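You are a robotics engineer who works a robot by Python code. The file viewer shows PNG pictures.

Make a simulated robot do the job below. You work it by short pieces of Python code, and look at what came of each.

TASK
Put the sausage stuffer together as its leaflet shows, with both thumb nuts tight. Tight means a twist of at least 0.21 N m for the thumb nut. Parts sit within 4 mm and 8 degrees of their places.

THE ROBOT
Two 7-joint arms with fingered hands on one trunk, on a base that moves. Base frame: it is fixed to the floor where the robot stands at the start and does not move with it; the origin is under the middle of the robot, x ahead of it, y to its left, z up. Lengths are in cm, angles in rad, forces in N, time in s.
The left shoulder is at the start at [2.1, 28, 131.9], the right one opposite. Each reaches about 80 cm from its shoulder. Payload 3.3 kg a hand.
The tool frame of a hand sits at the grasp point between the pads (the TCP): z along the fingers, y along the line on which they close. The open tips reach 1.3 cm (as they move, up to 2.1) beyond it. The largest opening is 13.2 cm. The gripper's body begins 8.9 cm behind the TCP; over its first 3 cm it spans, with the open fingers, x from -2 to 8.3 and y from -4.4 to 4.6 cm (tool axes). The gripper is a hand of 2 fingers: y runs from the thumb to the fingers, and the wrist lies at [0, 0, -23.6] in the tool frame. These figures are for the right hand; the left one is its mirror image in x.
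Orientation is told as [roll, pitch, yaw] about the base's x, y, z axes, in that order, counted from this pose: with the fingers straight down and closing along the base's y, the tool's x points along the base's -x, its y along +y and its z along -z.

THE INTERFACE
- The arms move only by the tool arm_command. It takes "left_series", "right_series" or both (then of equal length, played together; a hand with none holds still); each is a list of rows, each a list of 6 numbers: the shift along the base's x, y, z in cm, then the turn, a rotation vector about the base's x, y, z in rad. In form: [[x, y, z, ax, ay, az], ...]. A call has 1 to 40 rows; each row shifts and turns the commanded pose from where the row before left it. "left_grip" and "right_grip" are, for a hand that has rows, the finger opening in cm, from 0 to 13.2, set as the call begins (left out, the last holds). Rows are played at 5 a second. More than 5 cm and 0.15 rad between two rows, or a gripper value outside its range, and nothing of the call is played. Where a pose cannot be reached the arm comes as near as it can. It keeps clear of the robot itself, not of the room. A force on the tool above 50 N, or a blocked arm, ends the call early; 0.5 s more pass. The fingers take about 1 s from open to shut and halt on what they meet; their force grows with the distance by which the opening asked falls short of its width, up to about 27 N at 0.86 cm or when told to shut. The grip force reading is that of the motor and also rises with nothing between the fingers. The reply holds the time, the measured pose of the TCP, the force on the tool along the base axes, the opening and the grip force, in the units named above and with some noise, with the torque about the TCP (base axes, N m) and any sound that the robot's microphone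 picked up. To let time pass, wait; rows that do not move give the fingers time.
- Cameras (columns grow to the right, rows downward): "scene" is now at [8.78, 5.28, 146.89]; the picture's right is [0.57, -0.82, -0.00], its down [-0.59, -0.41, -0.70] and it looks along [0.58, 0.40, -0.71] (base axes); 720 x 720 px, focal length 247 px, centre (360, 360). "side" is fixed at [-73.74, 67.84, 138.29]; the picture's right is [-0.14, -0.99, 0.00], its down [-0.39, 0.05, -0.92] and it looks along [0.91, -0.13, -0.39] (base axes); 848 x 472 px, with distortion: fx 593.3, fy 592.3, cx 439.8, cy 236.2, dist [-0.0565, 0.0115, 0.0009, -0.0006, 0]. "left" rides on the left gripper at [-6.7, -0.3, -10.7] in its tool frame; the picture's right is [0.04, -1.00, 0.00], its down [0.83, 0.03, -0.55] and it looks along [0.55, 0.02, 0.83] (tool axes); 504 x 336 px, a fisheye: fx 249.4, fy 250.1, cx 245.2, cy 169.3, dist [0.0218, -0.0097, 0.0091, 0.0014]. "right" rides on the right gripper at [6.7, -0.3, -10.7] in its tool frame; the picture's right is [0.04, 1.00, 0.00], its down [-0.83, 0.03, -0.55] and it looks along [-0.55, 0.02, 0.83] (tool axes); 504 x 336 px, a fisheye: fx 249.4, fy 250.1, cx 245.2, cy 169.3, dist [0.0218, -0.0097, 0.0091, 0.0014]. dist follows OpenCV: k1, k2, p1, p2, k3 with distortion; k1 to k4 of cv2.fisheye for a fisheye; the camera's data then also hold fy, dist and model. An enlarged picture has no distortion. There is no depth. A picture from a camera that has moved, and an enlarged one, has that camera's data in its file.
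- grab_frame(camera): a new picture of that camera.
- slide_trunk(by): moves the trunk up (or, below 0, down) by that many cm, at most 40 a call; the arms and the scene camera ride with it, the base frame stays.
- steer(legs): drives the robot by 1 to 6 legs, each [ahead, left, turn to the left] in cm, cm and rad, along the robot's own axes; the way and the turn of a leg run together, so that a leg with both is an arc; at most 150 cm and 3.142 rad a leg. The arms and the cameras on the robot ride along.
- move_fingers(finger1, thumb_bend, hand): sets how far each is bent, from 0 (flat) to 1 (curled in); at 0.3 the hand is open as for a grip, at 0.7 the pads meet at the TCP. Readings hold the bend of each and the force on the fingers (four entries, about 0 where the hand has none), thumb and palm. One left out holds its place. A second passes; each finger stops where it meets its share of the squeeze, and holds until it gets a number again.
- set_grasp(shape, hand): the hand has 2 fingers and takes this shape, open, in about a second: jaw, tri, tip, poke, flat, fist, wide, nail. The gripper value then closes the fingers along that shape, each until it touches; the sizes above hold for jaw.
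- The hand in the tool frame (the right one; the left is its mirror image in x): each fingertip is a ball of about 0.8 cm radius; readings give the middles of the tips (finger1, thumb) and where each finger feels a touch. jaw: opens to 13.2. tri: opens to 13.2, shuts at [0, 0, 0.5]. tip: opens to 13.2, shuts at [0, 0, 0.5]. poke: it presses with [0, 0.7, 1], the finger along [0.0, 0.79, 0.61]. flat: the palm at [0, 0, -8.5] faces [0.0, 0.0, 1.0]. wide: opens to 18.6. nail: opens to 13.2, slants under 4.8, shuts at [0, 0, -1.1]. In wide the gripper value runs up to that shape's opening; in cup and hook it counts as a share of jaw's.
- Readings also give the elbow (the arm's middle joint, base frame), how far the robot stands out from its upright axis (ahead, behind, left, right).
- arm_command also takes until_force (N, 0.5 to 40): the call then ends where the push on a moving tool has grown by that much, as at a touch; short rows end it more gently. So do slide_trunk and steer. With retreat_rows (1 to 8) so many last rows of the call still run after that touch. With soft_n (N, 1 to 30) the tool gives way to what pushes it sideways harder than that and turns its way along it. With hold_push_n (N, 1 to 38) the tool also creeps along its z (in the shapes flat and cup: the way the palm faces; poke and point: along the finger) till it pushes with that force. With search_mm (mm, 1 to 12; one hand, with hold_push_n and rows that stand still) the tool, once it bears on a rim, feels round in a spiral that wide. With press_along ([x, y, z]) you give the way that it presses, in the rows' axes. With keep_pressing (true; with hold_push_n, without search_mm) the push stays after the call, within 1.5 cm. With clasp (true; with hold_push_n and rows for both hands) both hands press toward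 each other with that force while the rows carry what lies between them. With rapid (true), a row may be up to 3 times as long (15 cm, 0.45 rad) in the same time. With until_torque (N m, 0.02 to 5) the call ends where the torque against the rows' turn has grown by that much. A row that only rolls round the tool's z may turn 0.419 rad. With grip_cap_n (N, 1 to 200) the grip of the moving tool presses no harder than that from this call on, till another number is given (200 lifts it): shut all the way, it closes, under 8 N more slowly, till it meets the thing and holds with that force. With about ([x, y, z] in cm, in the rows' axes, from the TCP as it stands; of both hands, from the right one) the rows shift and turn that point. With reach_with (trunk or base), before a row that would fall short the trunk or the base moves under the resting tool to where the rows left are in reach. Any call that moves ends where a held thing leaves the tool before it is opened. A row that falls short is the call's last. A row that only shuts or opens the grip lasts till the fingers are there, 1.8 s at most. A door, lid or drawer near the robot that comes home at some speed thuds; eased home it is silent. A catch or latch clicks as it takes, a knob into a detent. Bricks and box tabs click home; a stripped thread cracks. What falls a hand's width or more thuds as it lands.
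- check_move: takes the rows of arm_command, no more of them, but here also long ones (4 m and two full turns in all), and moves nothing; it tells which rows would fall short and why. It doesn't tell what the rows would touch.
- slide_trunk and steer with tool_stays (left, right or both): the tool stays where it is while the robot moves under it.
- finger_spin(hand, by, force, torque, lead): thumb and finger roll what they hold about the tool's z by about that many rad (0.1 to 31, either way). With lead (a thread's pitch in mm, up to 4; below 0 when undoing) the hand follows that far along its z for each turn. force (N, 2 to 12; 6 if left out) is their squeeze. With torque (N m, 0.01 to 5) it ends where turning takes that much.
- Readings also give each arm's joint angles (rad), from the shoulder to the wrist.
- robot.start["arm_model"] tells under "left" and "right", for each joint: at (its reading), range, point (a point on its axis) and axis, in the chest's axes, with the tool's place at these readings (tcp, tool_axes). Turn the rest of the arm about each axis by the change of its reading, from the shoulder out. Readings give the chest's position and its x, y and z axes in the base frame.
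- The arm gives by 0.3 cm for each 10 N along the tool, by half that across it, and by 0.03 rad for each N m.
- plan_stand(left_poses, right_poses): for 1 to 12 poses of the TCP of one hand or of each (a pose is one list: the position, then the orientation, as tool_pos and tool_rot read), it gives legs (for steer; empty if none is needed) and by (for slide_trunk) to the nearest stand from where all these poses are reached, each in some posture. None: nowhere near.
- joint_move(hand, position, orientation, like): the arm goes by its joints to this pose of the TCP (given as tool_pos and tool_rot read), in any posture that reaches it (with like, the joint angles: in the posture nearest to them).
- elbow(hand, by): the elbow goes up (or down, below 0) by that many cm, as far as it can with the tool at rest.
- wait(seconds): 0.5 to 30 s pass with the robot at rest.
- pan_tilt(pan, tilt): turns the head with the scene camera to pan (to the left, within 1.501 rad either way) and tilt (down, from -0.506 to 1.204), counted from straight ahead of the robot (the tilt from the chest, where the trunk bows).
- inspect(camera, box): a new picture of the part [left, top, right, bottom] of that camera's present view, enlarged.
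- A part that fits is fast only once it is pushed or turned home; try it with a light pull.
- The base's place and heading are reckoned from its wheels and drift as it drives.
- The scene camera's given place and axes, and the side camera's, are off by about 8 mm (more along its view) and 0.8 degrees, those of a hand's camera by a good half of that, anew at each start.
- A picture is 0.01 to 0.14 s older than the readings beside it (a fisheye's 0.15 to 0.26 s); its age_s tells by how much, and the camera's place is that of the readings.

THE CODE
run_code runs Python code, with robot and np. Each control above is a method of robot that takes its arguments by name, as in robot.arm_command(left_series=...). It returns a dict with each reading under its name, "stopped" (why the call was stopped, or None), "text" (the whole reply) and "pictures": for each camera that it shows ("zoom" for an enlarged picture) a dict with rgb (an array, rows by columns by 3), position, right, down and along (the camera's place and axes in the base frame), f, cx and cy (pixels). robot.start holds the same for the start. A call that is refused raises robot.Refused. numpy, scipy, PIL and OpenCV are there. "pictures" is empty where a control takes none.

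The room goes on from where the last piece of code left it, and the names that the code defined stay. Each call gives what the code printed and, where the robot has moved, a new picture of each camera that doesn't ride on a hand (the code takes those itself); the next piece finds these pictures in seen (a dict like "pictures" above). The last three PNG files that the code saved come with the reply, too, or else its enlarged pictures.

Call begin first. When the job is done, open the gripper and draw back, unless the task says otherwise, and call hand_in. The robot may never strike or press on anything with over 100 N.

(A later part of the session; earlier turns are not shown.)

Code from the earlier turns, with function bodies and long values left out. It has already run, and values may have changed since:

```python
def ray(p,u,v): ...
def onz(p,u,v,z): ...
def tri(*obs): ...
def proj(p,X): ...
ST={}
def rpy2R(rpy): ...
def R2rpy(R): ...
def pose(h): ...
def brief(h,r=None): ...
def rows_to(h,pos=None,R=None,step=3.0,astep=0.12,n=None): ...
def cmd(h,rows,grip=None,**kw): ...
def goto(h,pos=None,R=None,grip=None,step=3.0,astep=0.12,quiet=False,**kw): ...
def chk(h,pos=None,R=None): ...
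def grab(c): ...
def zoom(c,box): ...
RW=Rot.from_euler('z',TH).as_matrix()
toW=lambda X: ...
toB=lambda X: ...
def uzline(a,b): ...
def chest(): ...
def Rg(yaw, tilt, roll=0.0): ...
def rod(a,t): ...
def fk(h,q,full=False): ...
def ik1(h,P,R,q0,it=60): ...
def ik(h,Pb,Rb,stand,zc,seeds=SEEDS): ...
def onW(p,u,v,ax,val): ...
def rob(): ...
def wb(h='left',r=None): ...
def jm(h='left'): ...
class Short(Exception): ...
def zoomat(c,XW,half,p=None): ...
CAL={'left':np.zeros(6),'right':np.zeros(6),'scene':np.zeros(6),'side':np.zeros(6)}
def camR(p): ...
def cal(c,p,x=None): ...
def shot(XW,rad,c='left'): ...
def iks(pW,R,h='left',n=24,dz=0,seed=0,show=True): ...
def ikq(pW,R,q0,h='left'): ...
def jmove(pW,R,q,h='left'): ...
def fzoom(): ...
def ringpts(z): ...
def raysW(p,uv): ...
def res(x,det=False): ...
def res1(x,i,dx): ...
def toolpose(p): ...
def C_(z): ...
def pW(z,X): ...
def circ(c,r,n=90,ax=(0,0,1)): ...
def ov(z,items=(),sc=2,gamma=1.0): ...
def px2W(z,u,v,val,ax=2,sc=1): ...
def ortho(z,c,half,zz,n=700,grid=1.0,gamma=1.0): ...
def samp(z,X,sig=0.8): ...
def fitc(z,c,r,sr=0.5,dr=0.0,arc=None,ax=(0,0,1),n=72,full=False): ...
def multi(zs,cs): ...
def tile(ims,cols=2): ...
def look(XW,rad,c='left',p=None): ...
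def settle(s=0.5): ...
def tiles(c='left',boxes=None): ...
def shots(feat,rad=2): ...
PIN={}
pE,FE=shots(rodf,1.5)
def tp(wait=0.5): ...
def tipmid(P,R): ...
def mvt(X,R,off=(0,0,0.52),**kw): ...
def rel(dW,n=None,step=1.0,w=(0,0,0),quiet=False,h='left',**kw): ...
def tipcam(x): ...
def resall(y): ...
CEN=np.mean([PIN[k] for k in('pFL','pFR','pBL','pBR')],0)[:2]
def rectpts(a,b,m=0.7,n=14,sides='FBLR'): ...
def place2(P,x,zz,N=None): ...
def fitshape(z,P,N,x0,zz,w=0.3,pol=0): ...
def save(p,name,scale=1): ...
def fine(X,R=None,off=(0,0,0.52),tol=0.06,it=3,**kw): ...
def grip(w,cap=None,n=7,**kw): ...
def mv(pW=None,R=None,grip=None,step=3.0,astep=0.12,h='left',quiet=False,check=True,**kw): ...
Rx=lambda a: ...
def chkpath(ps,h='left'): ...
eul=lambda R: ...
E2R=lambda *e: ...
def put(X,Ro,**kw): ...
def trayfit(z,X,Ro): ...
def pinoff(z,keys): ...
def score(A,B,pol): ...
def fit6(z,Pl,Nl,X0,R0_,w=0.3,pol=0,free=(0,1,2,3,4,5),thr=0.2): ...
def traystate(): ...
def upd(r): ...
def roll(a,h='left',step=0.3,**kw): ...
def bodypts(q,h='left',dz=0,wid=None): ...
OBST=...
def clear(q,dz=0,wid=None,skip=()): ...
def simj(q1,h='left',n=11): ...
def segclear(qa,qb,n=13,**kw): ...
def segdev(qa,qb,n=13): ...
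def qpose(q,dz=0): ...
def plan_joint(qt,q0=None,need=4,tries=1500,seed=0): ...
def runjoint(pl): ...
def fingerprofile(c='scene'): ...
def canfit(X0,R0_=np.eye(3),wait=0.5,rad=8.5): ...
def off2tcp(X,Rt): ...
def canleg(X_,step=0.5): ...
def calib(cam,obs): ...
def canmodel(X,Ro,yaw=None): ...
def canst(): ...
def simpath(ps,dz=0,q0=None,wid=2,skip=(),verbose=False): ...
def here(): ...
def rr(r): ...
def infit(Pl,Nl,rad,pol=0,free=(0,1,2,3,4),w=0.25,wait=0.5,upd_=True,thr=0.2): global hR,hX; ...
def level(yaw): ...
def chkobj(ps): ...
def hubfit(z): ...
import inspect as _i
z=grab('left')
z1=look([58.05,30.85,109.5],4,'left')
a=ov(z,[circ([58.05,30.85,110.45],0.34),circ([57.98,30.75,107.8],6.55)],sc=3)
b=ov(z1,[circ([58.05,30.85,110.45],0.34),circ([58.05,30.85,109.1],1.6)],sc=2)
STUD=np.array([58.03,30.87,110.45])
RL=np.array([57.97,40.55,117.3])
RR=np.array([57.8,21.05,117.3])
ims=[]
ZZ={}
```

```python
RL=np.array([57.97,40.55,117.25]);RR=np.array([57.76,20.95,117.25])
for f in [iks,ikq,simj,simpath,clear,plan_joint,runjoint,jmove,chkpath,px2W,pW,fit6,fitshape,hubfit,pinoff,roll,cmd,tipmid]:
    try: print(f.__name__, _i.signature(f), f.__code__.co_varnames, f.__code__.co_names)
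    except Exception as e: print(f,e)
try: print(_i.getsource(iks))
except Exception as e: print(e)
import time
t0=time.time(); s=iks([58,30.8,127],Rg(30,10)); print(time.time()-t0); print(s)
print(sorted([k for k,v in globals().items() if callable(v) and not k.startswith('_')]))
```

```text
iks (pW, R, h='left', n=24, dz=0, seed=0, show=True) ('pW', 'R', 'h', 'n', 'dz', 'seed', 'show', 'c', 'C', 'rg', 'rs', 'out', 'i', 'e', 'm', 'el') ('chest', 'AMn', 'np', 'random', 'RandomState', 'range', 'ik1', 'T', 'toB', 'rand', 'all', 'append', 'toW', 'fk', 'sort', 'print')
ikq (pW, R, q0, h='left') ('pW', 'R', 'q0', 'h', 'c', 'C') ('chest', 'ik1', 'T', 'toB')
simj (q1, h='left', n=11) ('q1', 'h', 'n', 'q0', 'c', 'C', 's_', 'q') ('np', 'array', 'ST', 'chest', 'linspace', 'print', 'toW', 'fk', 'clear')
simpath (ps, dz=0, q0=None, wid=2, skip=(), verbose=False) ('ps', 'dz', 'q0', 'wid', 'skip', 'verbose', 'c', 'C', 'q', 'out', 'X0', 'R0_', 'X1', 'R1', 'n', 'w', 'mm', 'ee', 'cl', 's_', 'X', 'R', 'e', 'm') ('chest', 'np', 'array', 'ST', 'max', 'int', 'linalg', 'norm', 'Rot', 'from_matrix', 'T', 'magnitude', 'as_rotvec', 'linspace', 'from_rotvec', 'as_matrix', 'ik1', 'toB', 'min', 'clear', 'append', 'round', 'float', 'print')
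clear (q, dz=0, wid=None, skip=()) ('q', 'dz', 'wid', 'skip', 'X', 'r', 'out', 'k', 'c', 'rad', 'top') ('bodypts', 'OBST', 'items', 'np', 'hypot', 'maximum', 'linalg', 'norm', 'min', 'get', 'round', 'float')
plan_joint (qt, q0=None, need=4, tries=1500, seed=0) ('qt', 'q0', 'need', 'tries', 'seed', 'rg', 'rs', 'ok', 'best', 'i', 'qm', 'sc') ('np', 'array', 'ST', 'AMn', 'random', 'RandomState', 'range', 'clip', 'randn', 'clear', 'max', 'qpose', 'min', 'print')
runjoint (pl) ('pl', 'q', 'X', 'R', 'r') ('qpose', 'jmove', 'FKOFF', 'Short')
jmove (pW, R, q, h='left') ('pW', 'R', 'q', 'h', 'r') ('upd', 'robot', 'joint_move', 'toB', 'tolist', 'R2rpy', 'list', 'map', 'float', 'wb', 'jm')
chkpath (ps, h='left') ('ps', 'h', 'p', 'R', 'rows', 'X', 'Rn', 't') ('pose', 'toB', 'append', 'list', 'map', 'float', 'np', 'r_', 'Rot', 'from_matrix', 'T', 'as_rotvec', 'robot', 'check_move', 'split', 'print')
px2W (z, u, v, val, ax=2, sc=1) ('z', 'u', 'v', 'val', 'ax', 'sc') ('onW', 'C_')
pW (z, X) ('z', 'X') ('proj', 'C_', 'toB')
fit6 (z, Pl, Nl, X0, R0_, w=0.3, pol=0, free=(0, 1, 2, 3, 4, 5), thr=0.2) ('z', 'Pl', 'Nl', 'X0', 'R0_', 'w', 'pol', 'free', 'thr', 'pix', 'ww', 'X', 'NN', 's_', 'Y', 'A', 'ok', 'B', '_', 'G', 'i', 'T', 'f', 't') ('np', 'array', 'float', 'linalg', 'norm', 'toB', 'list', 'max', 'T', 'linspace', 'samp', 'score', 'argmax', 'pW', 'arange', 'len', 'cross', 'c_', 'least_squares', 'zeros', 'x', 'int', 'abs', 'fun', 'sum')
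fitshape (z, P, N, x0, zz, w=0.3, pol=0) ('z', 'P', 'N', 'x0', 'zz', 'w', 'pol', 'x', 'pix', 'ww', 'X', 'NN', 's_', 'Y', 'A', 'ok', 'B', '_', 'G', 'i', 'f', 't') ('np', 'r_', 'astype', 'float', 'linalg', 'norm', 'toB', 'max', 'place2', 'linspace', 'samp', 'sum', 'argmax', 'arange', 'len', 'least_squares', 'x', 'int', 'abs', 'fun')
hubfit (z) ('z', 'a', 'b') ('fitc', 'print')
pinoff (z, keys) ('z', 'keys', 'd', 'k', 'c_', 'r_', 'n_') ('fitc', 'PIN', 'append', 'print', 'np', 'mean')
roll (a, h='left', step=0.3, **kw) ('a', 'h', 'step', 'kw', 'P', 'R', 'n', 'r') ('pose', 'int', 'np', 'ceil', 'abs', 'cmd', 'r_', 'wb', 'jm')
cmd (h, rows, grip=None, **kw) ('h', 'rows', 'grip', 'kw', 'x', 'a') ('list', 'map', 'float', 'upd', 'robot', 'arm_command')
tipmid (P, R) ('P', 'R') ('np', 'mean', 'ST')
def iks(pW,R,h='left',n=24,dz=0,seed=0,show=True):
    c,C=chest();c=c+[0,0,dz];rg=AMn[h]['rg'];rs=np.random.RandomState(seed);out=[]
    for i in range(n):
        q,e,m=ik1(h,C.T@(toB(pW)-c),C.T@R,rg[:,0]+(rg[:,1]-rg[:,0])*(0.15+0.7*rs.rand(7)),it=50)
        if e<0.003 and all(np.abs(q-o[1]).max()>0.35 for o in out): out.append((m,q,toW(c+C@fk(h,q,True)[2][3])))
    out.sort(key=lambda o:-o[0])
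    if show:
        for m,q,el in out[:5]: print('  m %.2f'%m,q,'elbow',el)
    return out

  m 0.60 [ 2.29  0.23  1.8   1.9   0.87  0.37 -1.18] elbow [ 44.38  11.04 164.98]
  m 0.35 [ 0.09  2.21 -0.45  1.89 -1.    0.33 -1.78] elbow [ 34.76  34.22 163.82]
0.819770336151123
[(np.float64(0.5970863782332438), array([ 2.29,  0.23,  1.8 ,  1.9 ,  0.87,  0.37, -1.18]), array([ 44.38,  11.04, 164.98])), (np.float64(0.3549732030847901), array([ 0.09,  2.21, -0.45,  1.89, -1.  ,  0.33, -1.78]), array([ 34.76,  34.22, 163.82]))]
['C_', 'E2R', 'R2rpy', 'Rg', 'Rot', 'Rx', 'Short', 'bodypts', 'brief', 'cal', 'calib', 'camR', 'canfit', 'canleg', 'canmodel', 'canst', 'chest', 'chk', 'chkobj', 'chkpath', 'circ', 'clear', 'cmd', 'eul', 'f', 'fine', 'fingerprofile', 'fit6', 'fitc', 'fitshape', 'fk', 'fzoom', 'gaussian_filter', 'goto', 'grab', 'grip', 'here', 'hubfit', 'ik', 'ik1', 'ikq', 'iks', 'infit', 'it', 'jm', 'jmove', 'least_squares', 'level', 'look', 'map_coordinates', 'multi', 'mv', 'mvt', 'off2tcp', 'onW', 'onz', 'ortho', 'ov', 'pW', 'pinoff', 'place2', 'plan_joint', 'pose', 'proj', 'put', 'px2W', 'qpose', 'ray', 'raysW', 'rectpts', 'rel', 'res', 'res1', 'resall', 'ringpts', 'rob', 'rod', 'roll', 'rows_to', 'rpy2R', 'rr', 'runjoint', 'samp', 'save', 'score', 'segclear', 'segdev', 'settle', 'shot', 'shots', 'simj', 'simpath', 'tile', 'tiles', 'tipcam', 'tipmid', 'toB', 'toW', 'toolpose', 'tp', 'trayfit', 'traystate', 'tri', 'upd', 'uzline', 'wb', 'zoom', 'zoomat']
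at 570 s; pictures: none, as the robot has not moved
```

```python
q_now=np.array(ST['left_joint angles'])
def scan(X,tilts,yaws,dz=0,q0=None,roll=0):
    c,C=chest();c=c+[0,0,dz]
    print('X',X,'dz',dz)
    for t in tilts:
        s=''
        for y in yaws:
            q,e,m=ik1('left',C.T@(toB(X)-c),C.T@Rg(y,t,roll),q_now if q0 is None else q0,it=50)
            cl=clear(q,dz=dz,wid=2,skip=('can','rodL','rodR','spn','sl1','sl2','nzK','nzT'))
            s+= '   X       ' if e>0.004 else ' %.2f/%4.1f%s'%(m,cl[0],'*' if (q[0]<0 and q[1]>1.57) else ' ')
        print('  tilt',t,s)
yaws=[-30,-15,0,15,30,45,60]
print(yaws)
scan([58,30.8,125],[0,15,30,45,60,75,90],yaws)
scan([58,30.8,125],[0,15,30,45,60,75,90],yaws,dz=-15)
scan([62.7,-33.7,104],[0,15,30,45,60,75,90],[-75,-60,-45,-30,-15,0,15])
```

```text
[-30, -15, 0, 15, 30, 45, 60]
X [58, 30.8, 125] dz 0
  tilt 0    X          X          X          X          X          X          X       
  tilt 15  0.15/ 4.7  0.35/ 4.5  0.45/ 4.4  0.43/ 4.1  0.41/ 3.4  0.38/ 2.6    X       
  tilt 30  0.13/11.0  0.23/11.0  0.31/10.7  0.25/ 9.5  0.25/ 7.9  0.30/ 6.3*   X       
  tilt 45  0.14/14.3* 0.09/18.4  0.15/17.7  0.07/14.9  0.06/12.1*   X          X       
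  tilt 60  0.00/12.3*   X          X        0.00/20.4    X          X          X       
  tilt 75    X          X          X        0.05/16.3  0.04/19.2    X          X       
  tilt 90    X          X          X          X          X          X          X       
X [58, 30.8, 125] dz -15
  tilt 0    X          X          X          X          X          X          X       
  tilt 15  0.03/ 6.7  0.11/ 6.6  0.14/ 6.5  0.13/ 6.3    X          X          X       
  tilt 30  0.04/12.1  0.20/12.8  0.22/13.0  0.19/12.3  0.14/11.1    X          X       
  tilt 45  0.04/17.7  0.22/18.8  0.21/19.1  0.12/18.1  0.11/16.1  0.05/14.0    X       
  tilt 60    X        0.13/20.4  0.02/20.9    X          X          X          X       
  tilt 75  0.06/20.0    X          X          X          X          X          X       
  tilt 90    X          X          X          X          X          X          X       
X [62.7, -33.7, 104] dz 0
  tilt 0    X          X          X          X          X          X          X       
  tilt 15    X          X          X          X          X          X          X       
  tilt 30    X          X          X          X          X          X          X       
  tilt 45  0.20/ 8.4  0.30/ 8.4  0.40/ 8.4  0.25/ 8.4    X          X          X       
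  tilt 60  0.17/ 8.5  0.22/ 8.5  0.34/ 8.5  0.31/ 8.5    X          X          X       
  tilt 75    X          X        0.23/ 8.7  0.07/ 8.7    X          X          X       
  tilt 90    X          X          X          X          X          X          X
at 570 s; pictures: none, as the robot has not moved
```

```python
print(CAL)
def bestq(P,R,seeds):
    out=[]
    for s in seeds:
        q,e,m=ik1('left',P,R,s,it=45)
        if e<0.004: out.append((m,q))
    return max(out,key=lambda o:o[0]) if out else (None,None)
seeds=[q_now,np.array([0.5,1.9,-0.8,1.7,-1,0.3,-1.8]),np.array([0.8,0.6,-0.3,1.5,0,-1,-1.5])]
Sh=np.array([1.67,27.81,0.14])
def Rc_(yaw,tilt): return RW.T@Rg(yaw,tilt)
for ang in (20,60):
  for h in (-30,-22,-15):
    s='ang %d h %d: '%(ang,h)
    for d in (30,35,40,45,50,54):
        P=Sh+[d*np.cos(np.radians(ang)),d*np.sin(np.radians(ang)),h]
        m,q=bestq(P,Rc_(ang,0),seeds)
        s+=' d%d:'%d+('X    ' if m is None else '%.2f(el %+.0f)'%(m,fk('left',q,True)[2][3][2]))
    print(s)
```

```text
{'left': array([ 0.16,  0.45,  0.08, -0.  , -0.01,  0.01]), 'right': array([0., 0., 0., 0., 0., 0.]), 'scene': array([0.28, 0.57, 0.05, 0.01, 0.01, 0.01]), 'side': array([-0.89,  0.18, -0.33,  0.  ,  0.  ,  0.02])}
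ang 20 h -30:  d30:0.31(el +12) d35:0.21(el +6) d40:0.23(el +6) d45:0.24(el +6) d50:0.21(el +4) d54:X    
ang 20 h -22:  d30:0.29(el +16) d35:0.21(el +16) d40:0.14(el +11) d45:0.14(el +11) d50:0.08(el +8) d54:X    
ang 20 h -15:  d30:0.20(el +20) d35:0.13(el +20) d40:0.06(el +16) d45:0.06(el +15) d50:X     d54:X    
ang 60 h -30:  d30:0.34(el +12) d35:0.54(el +12) d40:0.56(el +11) d45:0.57(el +9) d50:0.32(el +7) d54:0.02(el +4)
ang 60 h -22:  d30:0.32(el +17) d35:0.35(el +16) d40:0.38(el +16) d45:0.40(el +14) d50:0.39(el +11) d54:0.26(el +8)
ang 60 h -15:  d30:0.18(el +20) d35:0.20(el +20) d40:0.22(el +19) d45:0.25(el +18) d50:0.26(el +14) d54:0.29(el +11)
at 570 s; pictures: none, as the robot has not moved
```

```python
def chest_at(bu,bv,hd,z):
    C=RW@E2R(0,0,np.degrees(hd)); return np.r_[toB([bu,bv,0])[:2],z],C
c0,C0=chest(); print(toW(c0),eul(RW.T@C0))
def marg(c,C,X,R,sd=None):
    return bestq(C.T@(toB(X)-c),C.T@R,sd or seeds[:2])
def best_yaw(c,C,X,t,dy=(-20,0,20)):
    S=toW(c+C@Sh);y0=np.degrees(np.arctan2(X[1]-S[1],X[0]-S[0]));b=(-1,None)
    for d in dy:
        m,q=marg(c,C,X,Rg(y0+d,t))
        if m is not None and m>b[0]: b=(m,y0+d)
    return '%.2f@%d'%b if b[1] is not None else 'X'
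t0=time.time()
for bu,bv,hd in [(-1,-25,-0.544),(3,-24,-0.544),(-3,-18,-0.544)]:
    print('stand',bu,bv,hd,'shoulder',toW(chest_at(bu,bv,hd,147)[0]+chest_at(bu,bv,hd,147)[1]@Sh))
    for t in (45,60):
        for zc in (147,135):
            c,C=chest_at(bu,bv,hd,zc)
            print('  t',t,'zc',zc,[best_yaw(c,C,X,t) for X in ([62.7,-33.7,104],[74.8,-33.6,110],[58,30.8,125],[58,40.5,137],[58,40.5,111],[57.8,21,137],[57.8,21,111])])
print(time.time()-t0)
```

```text
[  5.48  -8.72 147.14] [ -0.06   0.1  -31.21]
stand -1 -25 -0.544 shoulder [ 14.82  -2.07 147.14]
  t 45 zc 147 ['0.60@-13', '0.47@-27', '0.53@37', '0.44@44', '0.86@44', '0.37@8', '0.63@28']
  t 45 zc 135 ['0.58@-33', '0.55@-7', '0.35@37', '0.26@44', '0.58@44', '0.22@8', '0.45@8']
  t 60 zc 147 ['0.54@-13', '0.50@-7', '0.53@37', '0.47@44', '0.92@44', '0.33@8', '0.47@48']
  t 60 zc 135 ['0.75@-13', '0.65@-7', '0.41@37', '0.33@44', '0.60@44', '0.29@8', '0.34@28']
stand 3 -24 -0.544 shoulder [ 18.82  -1.07 147.14]
  t 45 zc 147 ['0.60@-16', '0.58@-10', '0.49@39', '0.33@46', '0.78@46', '0.28@9', '0.48@29']
  t 45 zc 135 ['0.59@-36', '0.56@-30', '0.26@39', '0.17@46', '0.57@66', '0.15@9', '0.34@49']
  t 60 zc 147 ['0.49@-16', '0.60@-10', '0.39@19', '0.35@46', '0.81@46', '0.15@9', '0.42@49']
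  t 60 zc 135 ['0.56@-16', '0.66@-10', '0.30@39', '0.21@46', '0.52@46', '0.20@9', '0.18@29']
stand -3 -18 -0.544 shoulder [ 12.82   4.93 147.14]
  t 45 zc 147 ['0.44@-37', 'X', '0.58@29', '0.42@38', '0.86@38', '0.45@0', '0.60@19']
  t 45 zc 135 ['0.58@-17', 'X', '0.40@9', '0.23@18', '0.59@38', '0.27@0', '0.44@0']
  t 60 zc 147 ['0.48@-17', 'X', '0.45@29', '0.49@38', '0.81@38', '0.28@0', '0.53@39']
  t 60 zc 135 ['0.60@-17', '0.45@-31', '0.39@29', '0.30@38', '0.61@38', '0.37@0', '0.30@19']
17.112855195999146
at 570 s; pictures: none, as the robot has not moved
```

```python
ps=[([57.8,31,121],Rg(30,20)),([52,27,124],Rg(30,40))]
chkpath(ps); print(simpath([(here()[0],pose('left')[1])]+ps,verbose=True,skip=('can',)))
ims=[]
for pan,tilt in [(-0.7,0.6),(-1.5,0.6),(-1.5,0.0)]:
    r=upd(robot.pan_tilt(pan=pan,tilt=tilt)); ims.append(grab('scene')['rgb'])
save(tile(ims,2),'a.png')
```

```text
left hand would fall short: row 2 (row 2: joint 4, 5 at its end (1 is at the shoulder); short by 2.8 cm and 0.122 rad; the last pose is in reach with the trunk moved by -20.0 cm; with reach_with the robot looks for a place from which the rows are in reach)
    [ 57.78  31.02 113.19] [ 1.47  1.64 -1.64  1.71 -1.34 -0.13 -2.01] m 0.12 (4.4, 'rodR')
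    [57.8, 31, 121] [ 0.36  1.94 -0.61  2.07 -1.17 -0.15 -1.71] m 0.3 (6.9, 'shelf')
    [52, 27, 124] [-0.4   2.56 -0.43  2.51 -0.72 -0.76 -0.9 ] m X (10.3, 'rodR')
[0.12, 0.3, 'X']
at 575 s; pictures: scene, side, a.png
```

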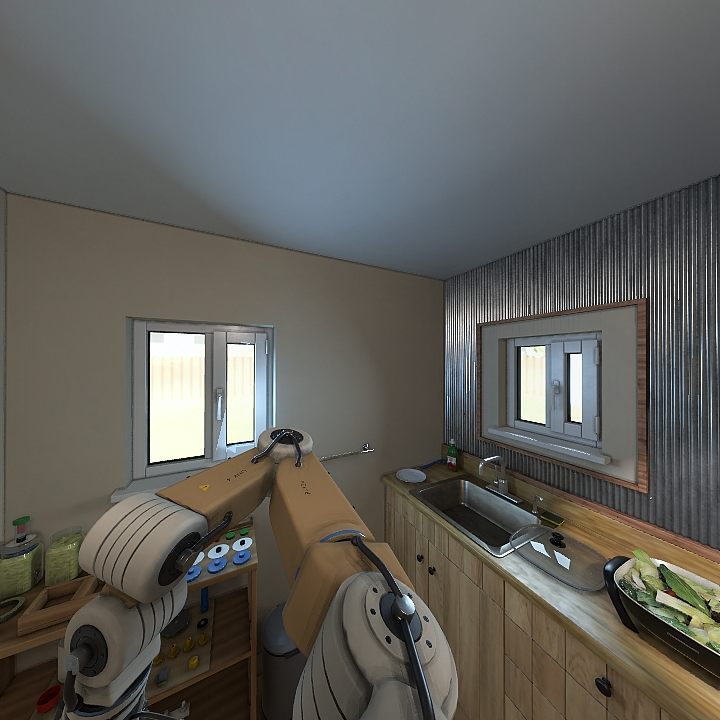

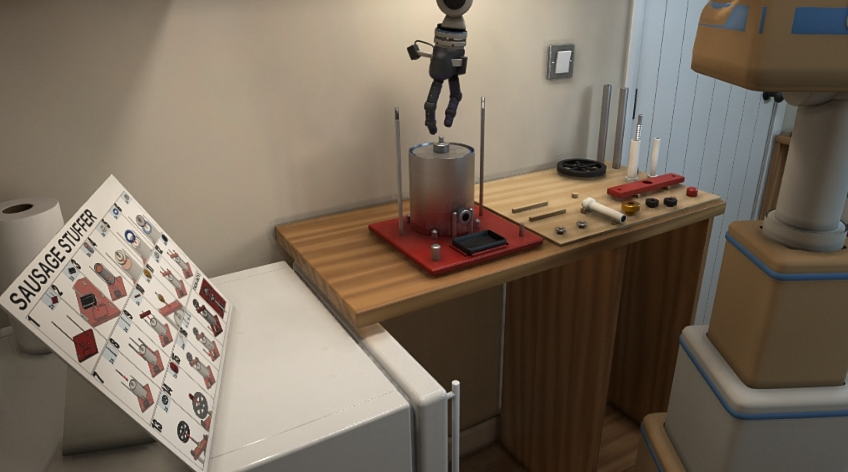

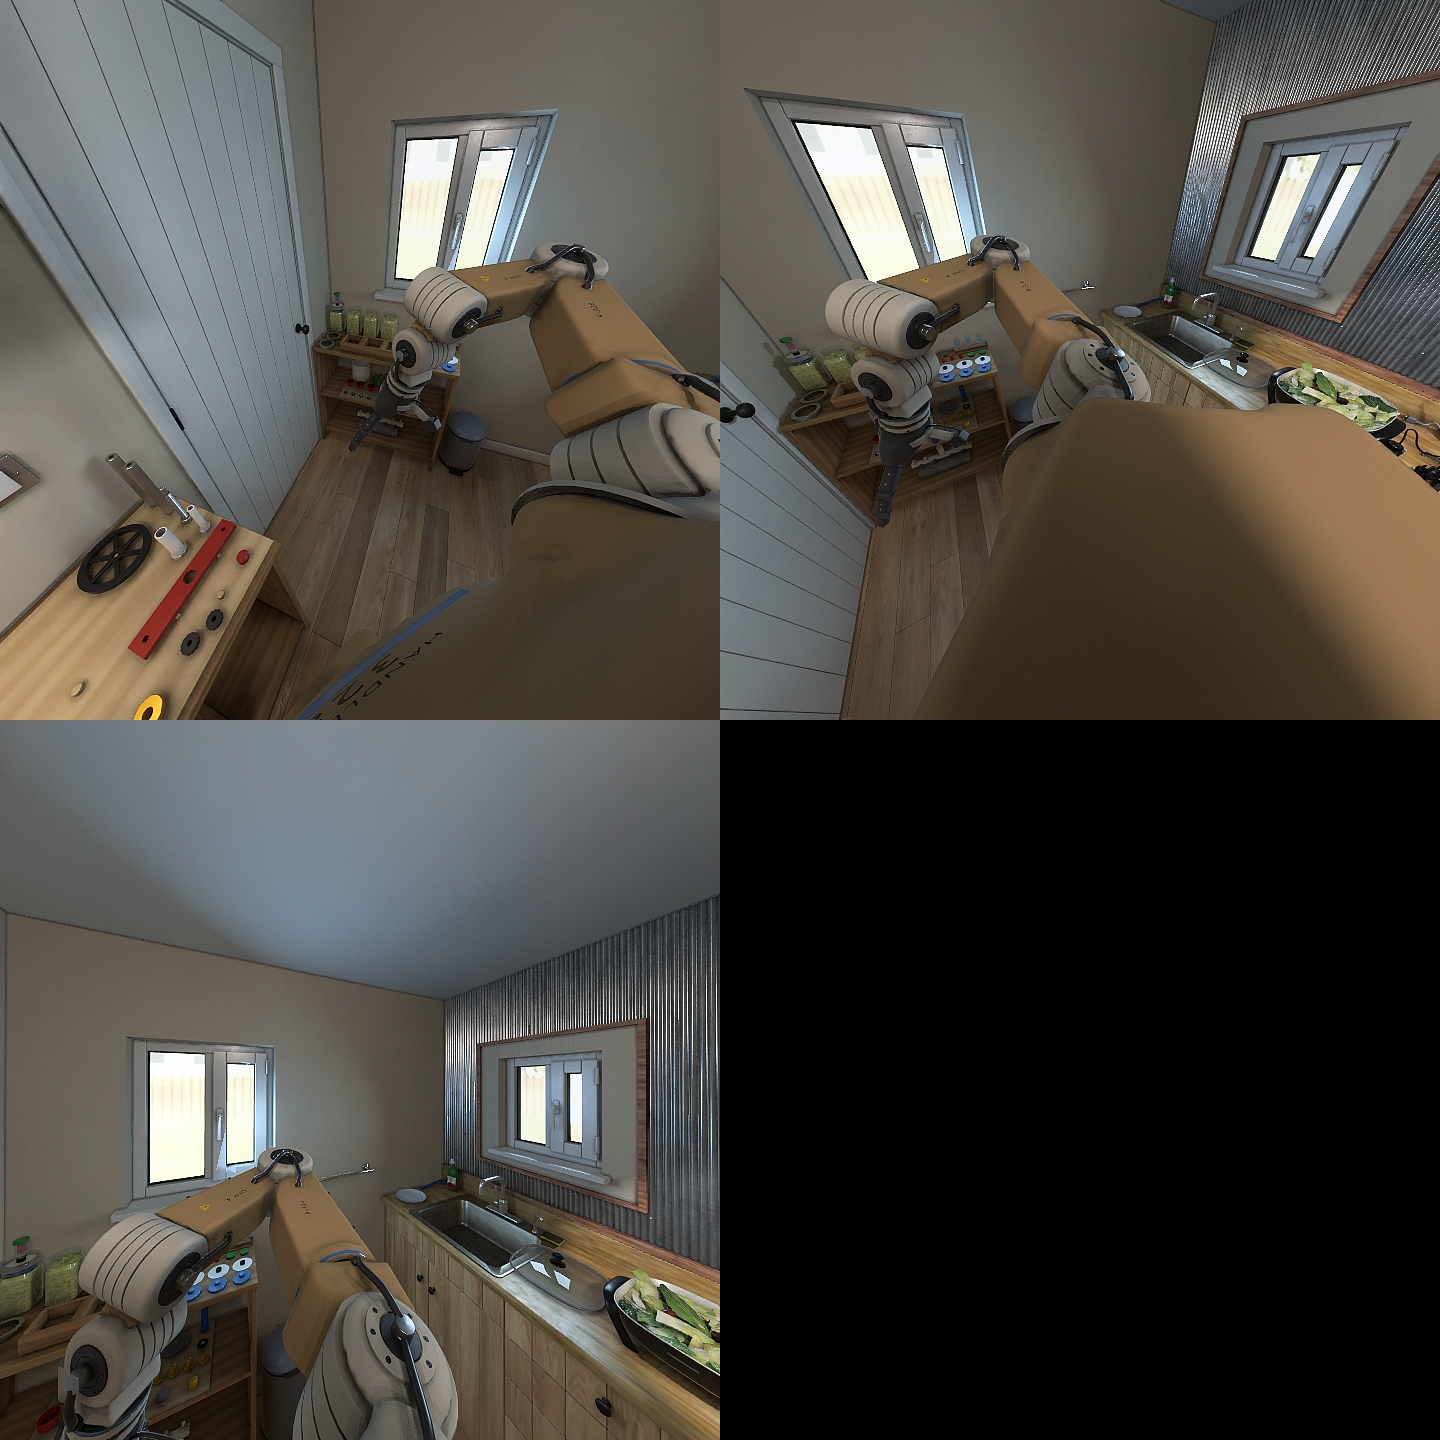

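```python
upd(robot.pan_tilt(pan=0.9,tilt=0.75))
mv([57.8,31,121.5],Rg(30,22),step=1.5); jm()
def feats():
    P,R=tp(0.7);out={}
    p=grab('left')
    for k,(X,r) in FE.items():
        z=look(X,1.5,'left',p);c,r_,n=fitc(z,X,r,sr=SR);out[k]=(c,n,z);print('  ',k,c,'d',(c-X)[:2],n)
    return out
FE={'stud':(STUD,0.34),'RL':(RL,0.29),'RR':(RR,0.29)};SR=0.3
f0=feats()
z=grab('left')
save(tile([ov(f0[k][2],[circ(f0[k][0],FE[k][1])],sc=1) for k in f0]+[ov(z,[v[0] for v in FE.values()],sc=1)],2),'a.png')
```

```text
t 579.7 W [ 57.87  30.68 121.23] roll,tilt,yaw [ 0.4  22.23 30.08] F [ 0.5 -0.2 -0.4] M [-0.02 -0.04 -0.02] w 4.67 gf 0.1 stop: None
q [ 0.88  1.78 -0.87  2.1  -1.48 -0.26 -1.7 ] margin [ 2.03  0.79  1.69  0.41 -0.01  1.75  1.31] elbow [ 34.96  40.   151.1 ] chest z 147.17
   stud [ 58.06  30.78 110.45] d [ 0.03 -0.09] 47
   RL [ 58.02  40.47 117.25] d [ 0.05 -0.08] 64
   RR [ 57.43  20.99 117.25] d [-0.33  0.04] 26
at 580 s; pictures: scene, side, a.png
```

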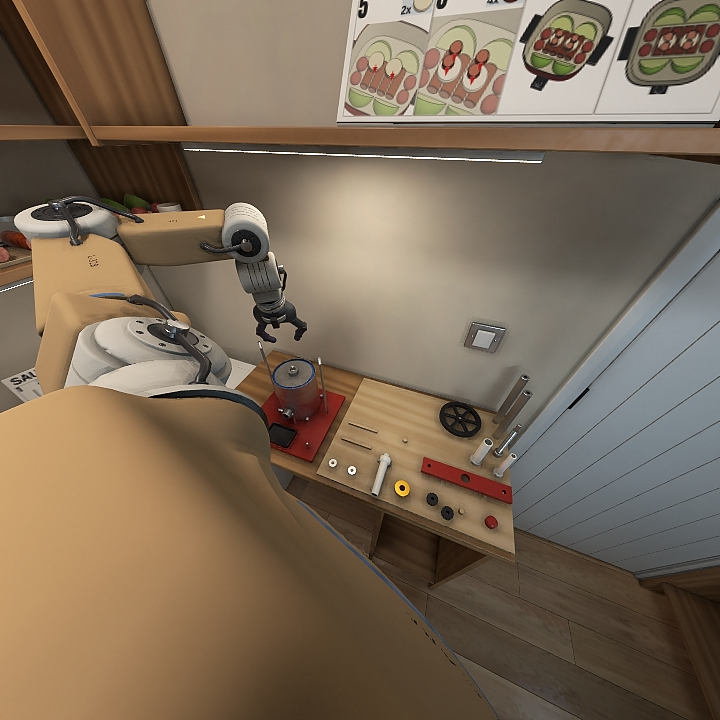

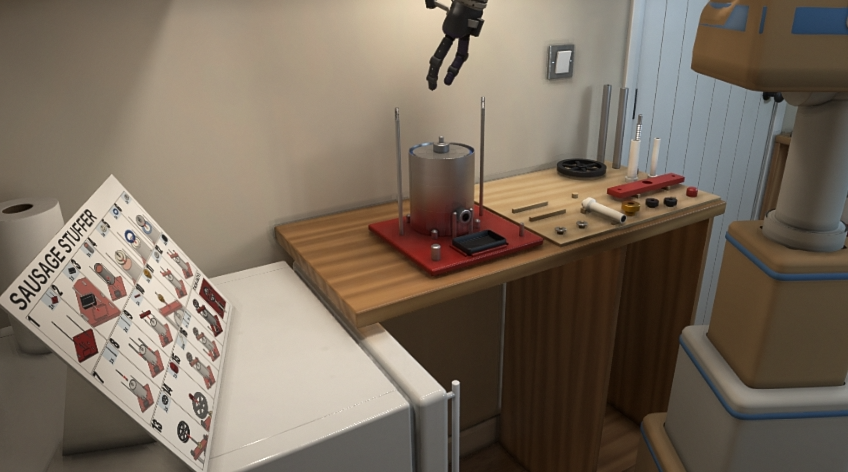

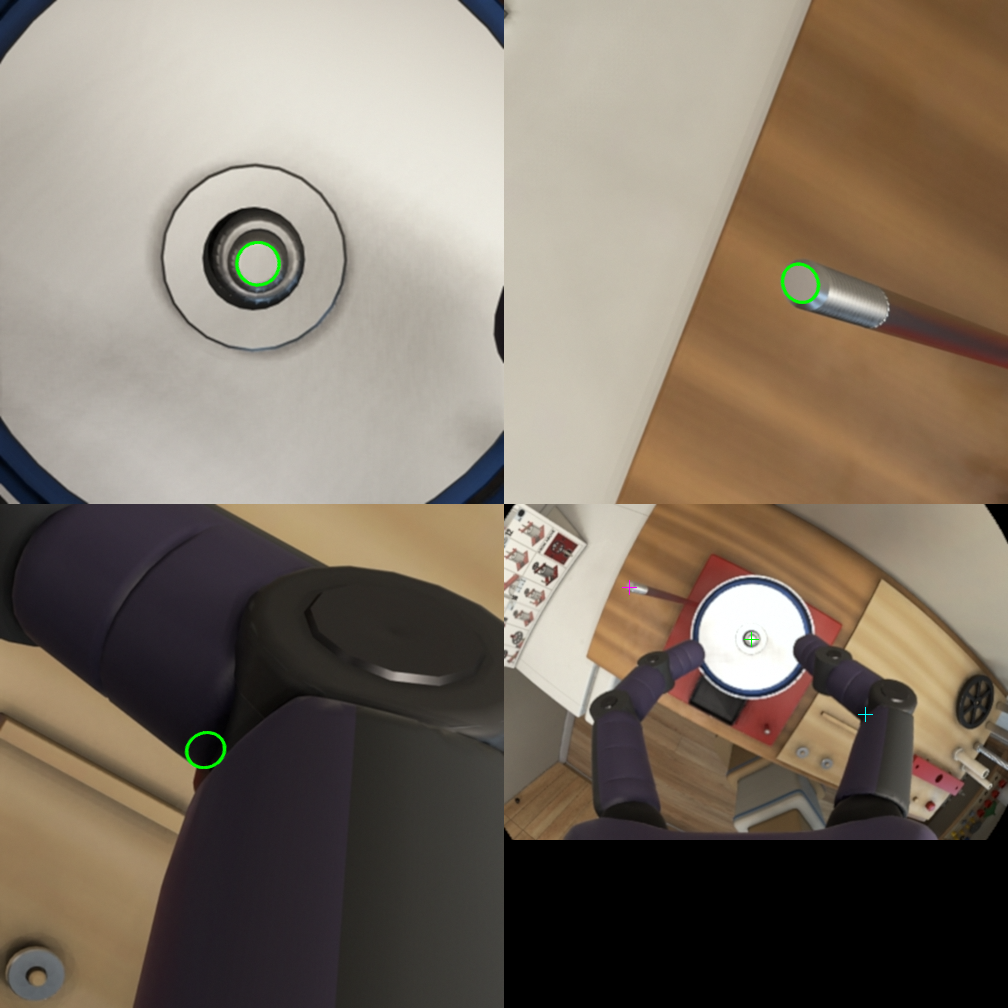

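```python
upd(robot.elbow(hand='left',by=6)); jm()
rel([0,0,1.5],step=0.75); jm()
r=upd(robot.steer(legs=[[2.7,-17.3,0]])); wb(); jm(); print(r['stopped'],r['robot x, y, heading'],toW(ST['chest position']))
```

```text
q [ 0.32  1.97 -0.59  2.13 -1.14 -0.19 -1.65] margin [1.47 0.59 1.98 0.38 0.33 1.82 1.35] elbow [ 34.63  38.32 157.37] chest z 147.21
t 582.4 W [ 57.85  30.79 122.98] roll,tilt,yaw [ 0.4  22.12 30.08] F [-0.3 -0.2  1. ] M [-0.02 -0.   -0.02] w 4.67 gf 0.0 stop: None
q [ 0.33  2.   -0.56  2.13 -1.16 -0.14 -1.65] margin [1.48 0.56 2.01 0.38 0.3  1.86 1.35] elbow [ 34.45  38.11 158.51] chest z 147.21
t 584.0 W [ 51.65  15.14 122.78] roll,tilt,yaw [ 0.34 22.   30.19] F [0.4 0.4 0.1] M [ 0.03 -0.    0.01] w 4.67 gf 0.1 stop: None
q [ 0.33  2.   -0.56  2.13 -1.16 -0.15 -1.65] margin [1.48 0.56 2.01 0.38 0.31 1.86 1.35] elbow [ 27.85  22.3  158.39] chest z 147.17
None [8.93, -22.85, -0.123] [ -0.94 -24.23 147.17]
at 584 s; pictures: scene, side
```

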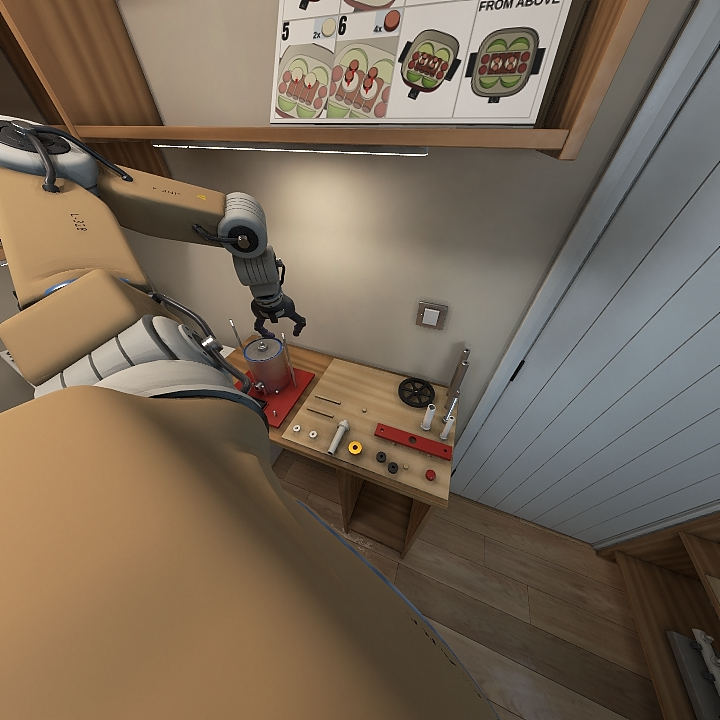

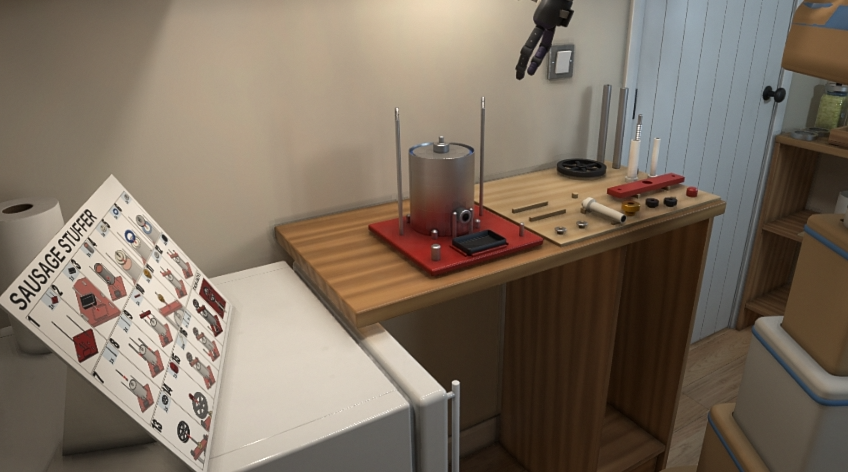

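```python
ps=[([56,28,125],Rg(25,35))]
chkpath(ps)
mv(*ps[0],step=2); jm()
SR=0.8
f1=feats()
z=grab('left')
save(tile([ov(f1[k][2],[circ(f1[k][0],FE[k][1])],sc=1) for k in f1]+[ov(z,[v[0] for v in FE.values()],sc=1)],2),'a.png')
```

```text
every row is in reach
t 585.9 W [ 56.    28.09 125.16] roll,tilt,yaw [-0.34 35.01 25.27] F [0.4 1.  0.8] M [-0.   -0.05 -0.02] w 4.67 gf 0.0 stop: None
q [ 0.6   2.16 -1.12  1.87 -0.65 -0.16 -2.19] margin [1.75 0.4  1.44 0.64 0.81 1.85 0.81] elbow [ 22.29  24.04 159.66] chest z 147.25
   stud [ 58.22  30.95 110.45] d [0.19 0.08] 51
   RL [ 57.95  40.13 117.25] d [-0.02 -0.42] 33
   RR [ 57.58  20.18 117.25] d [-0.18 -0.77] 16
at 587 s; pictures: scene, side, a.png
```

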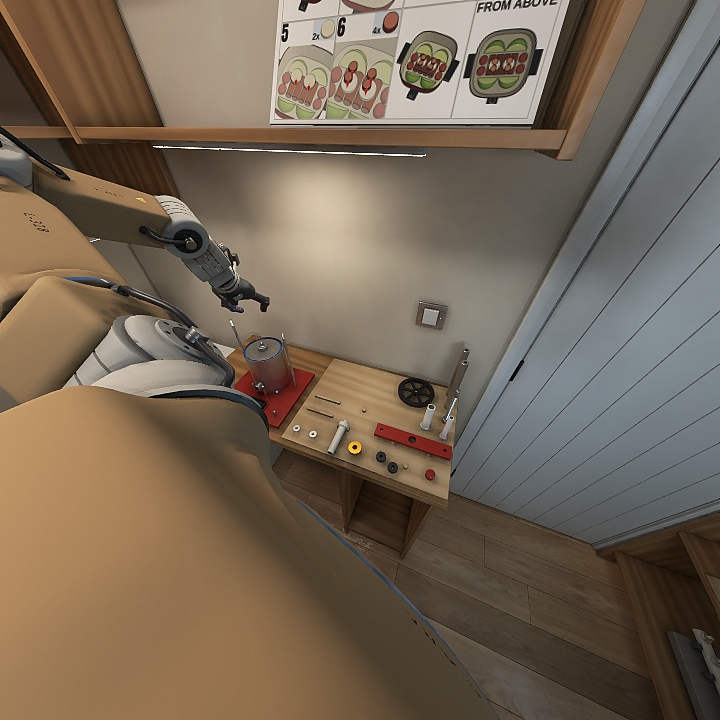

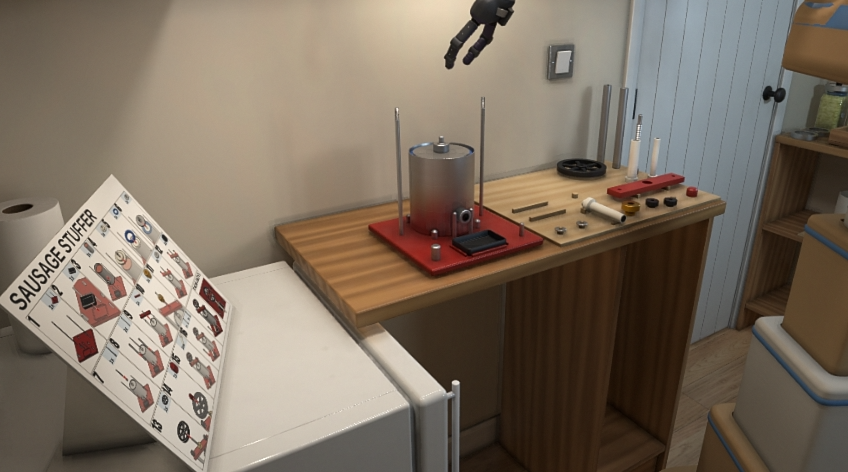

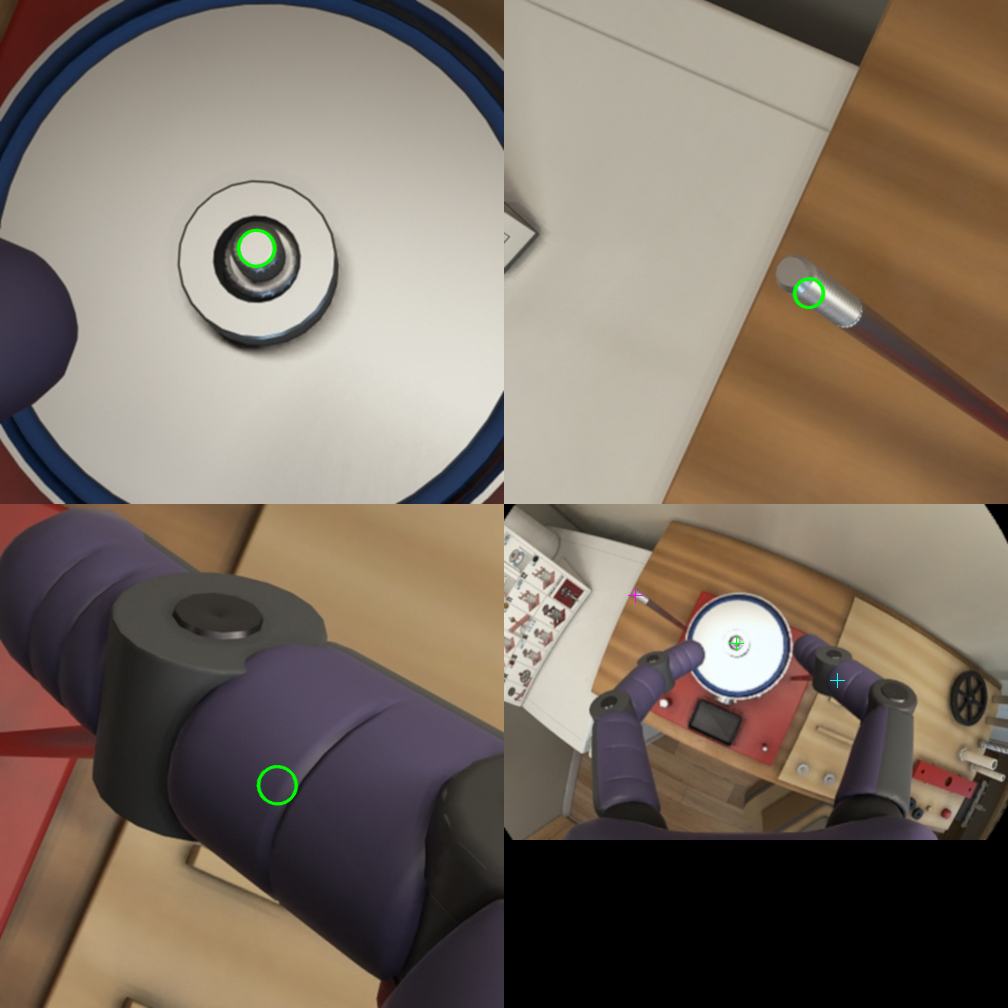

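```python
_cal0=cal
DR=np.zeros(3)
def cal(cam,p,x=None):
    q=_cal0(cam,p,x) if x is not None else _cal0(cam,p)
    if cam=='side':
        q=dict(q);q['position']=np.array(q['position'])+toB(DR)
    return q
def shift_all(d):
    global DR,STUD,RL,RR,CEN
    d=np.r_[d[:2],0];DR=DR+d;STUD=STUD+d;RL=RL+d;RR=RR+d
    for k in PIN: PIN[k]=(np.array(PIN[k][0])+d,)+tuple(PIN[k][1:]) if isinstance(PIN[k],tuple) and np.ndim(PIN[k][0]) else np.array(PIN[k])+d
    for k in OBST: OBST[k]=(tuple(np.array(OBST[k][0])+d[:2]),)+tuple(OBST[k][1:])
print(PIN)
shift_all([0.18,0.1]); print(PIN)
ps=[([56,5,124],Rg(5,35)),([56,-18,118],Rg(-20,35))]
chkpath(ps); print(simpath([(here()[0],pose('left')[1])]+ps,verbose=True))
for p in ps: mv(*p,step=3)
jm();settle(0.5)
zA=grab('left'); save(ov(zA,[],sc=3),'a.png')
zA1=look([66,-33.6,104],12); save(ov(zA1,[[62.9,-33.6,106.15],[69.1,-33.5,112.5],[75,-33.5,112.5]],sc=2),'b.png')
```

```text
{'pFL': array([52.73, 36.03, 93.03]), 'pFR': array([52.64, 25.65, 93.06]), 'pBL': array([63.11, 35.93, 93.15]), 'pBR': array([63.01, 25.55, 93.1 ]), 'tL': array([50.43, 32.8 , 96.99]), 'tR': array([50.39, 28.89, 97.  ]), 'gL': array([44.41, 40.97, 94.15]), 'gR': array([44.25, 20.85, 94.16])}
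{'pFL': array([52.91, 36.13, 93.03]), 'pFR': array([52.82, 25.75, 93.06]), 'pBL': array([63.29, 36.03, 93.15]), 'pBR': array([63.19, 25.65, 93.1 ]), 'tL': array([50.61, 32.9 , 96.99]), 'tR': array([50.57, 28.99, 97.  ]), 'gL': array([44.59, 41.07, 94.15]), 'gR': array([44.43, 20.95, 94.16])}
every row is in reach
    [ 55.96  27.96 125.1 ] [ 0.68  2.12 -1.12  1.86 -0.73 -0.18 -2.22] m 0.44 (7.7, 'rodR')
    [56, 5, 124] [-0.03  2.01 -0.24  2.27 -0.93 -0.43 -1.83] m 0.24 (6.0, 'rodR')
    [56, -18, 118] [-1.05  2.41  0.62  2.1  -0.77 -0.54 -1.77] m 0.1 (9.1, 'shelf')
[0.44, 0.24, 0.1]
t 588.6 W [ 56.19   4.99 123.99] roll,tilt,yaw [ 0.29 34.95  4.58] F [-0.9  0.2  0.7] M [ 0.02  0.   -0.02] w 4.67 gf 0.0 stop: None
t 591.5 W [ 55.86 -18.08 118.18] roll,tilt,yaw [  0.11  35.18 -20.4 ] F [0. 0. 0.] M [0.01 0.01 0.02] w 4.67 gf 0.0 stop: None
q [-1.02  2.42  0.58  2.13 -0.76 -0.55 -1.75] margin [0.13 0.14 1.99 0.38 0.71 1.45 1.25] elbow [ 41.88   3.49 157.29] chest z 147.16
at 592 s; pictures: scene, side, a.png, b.png
```

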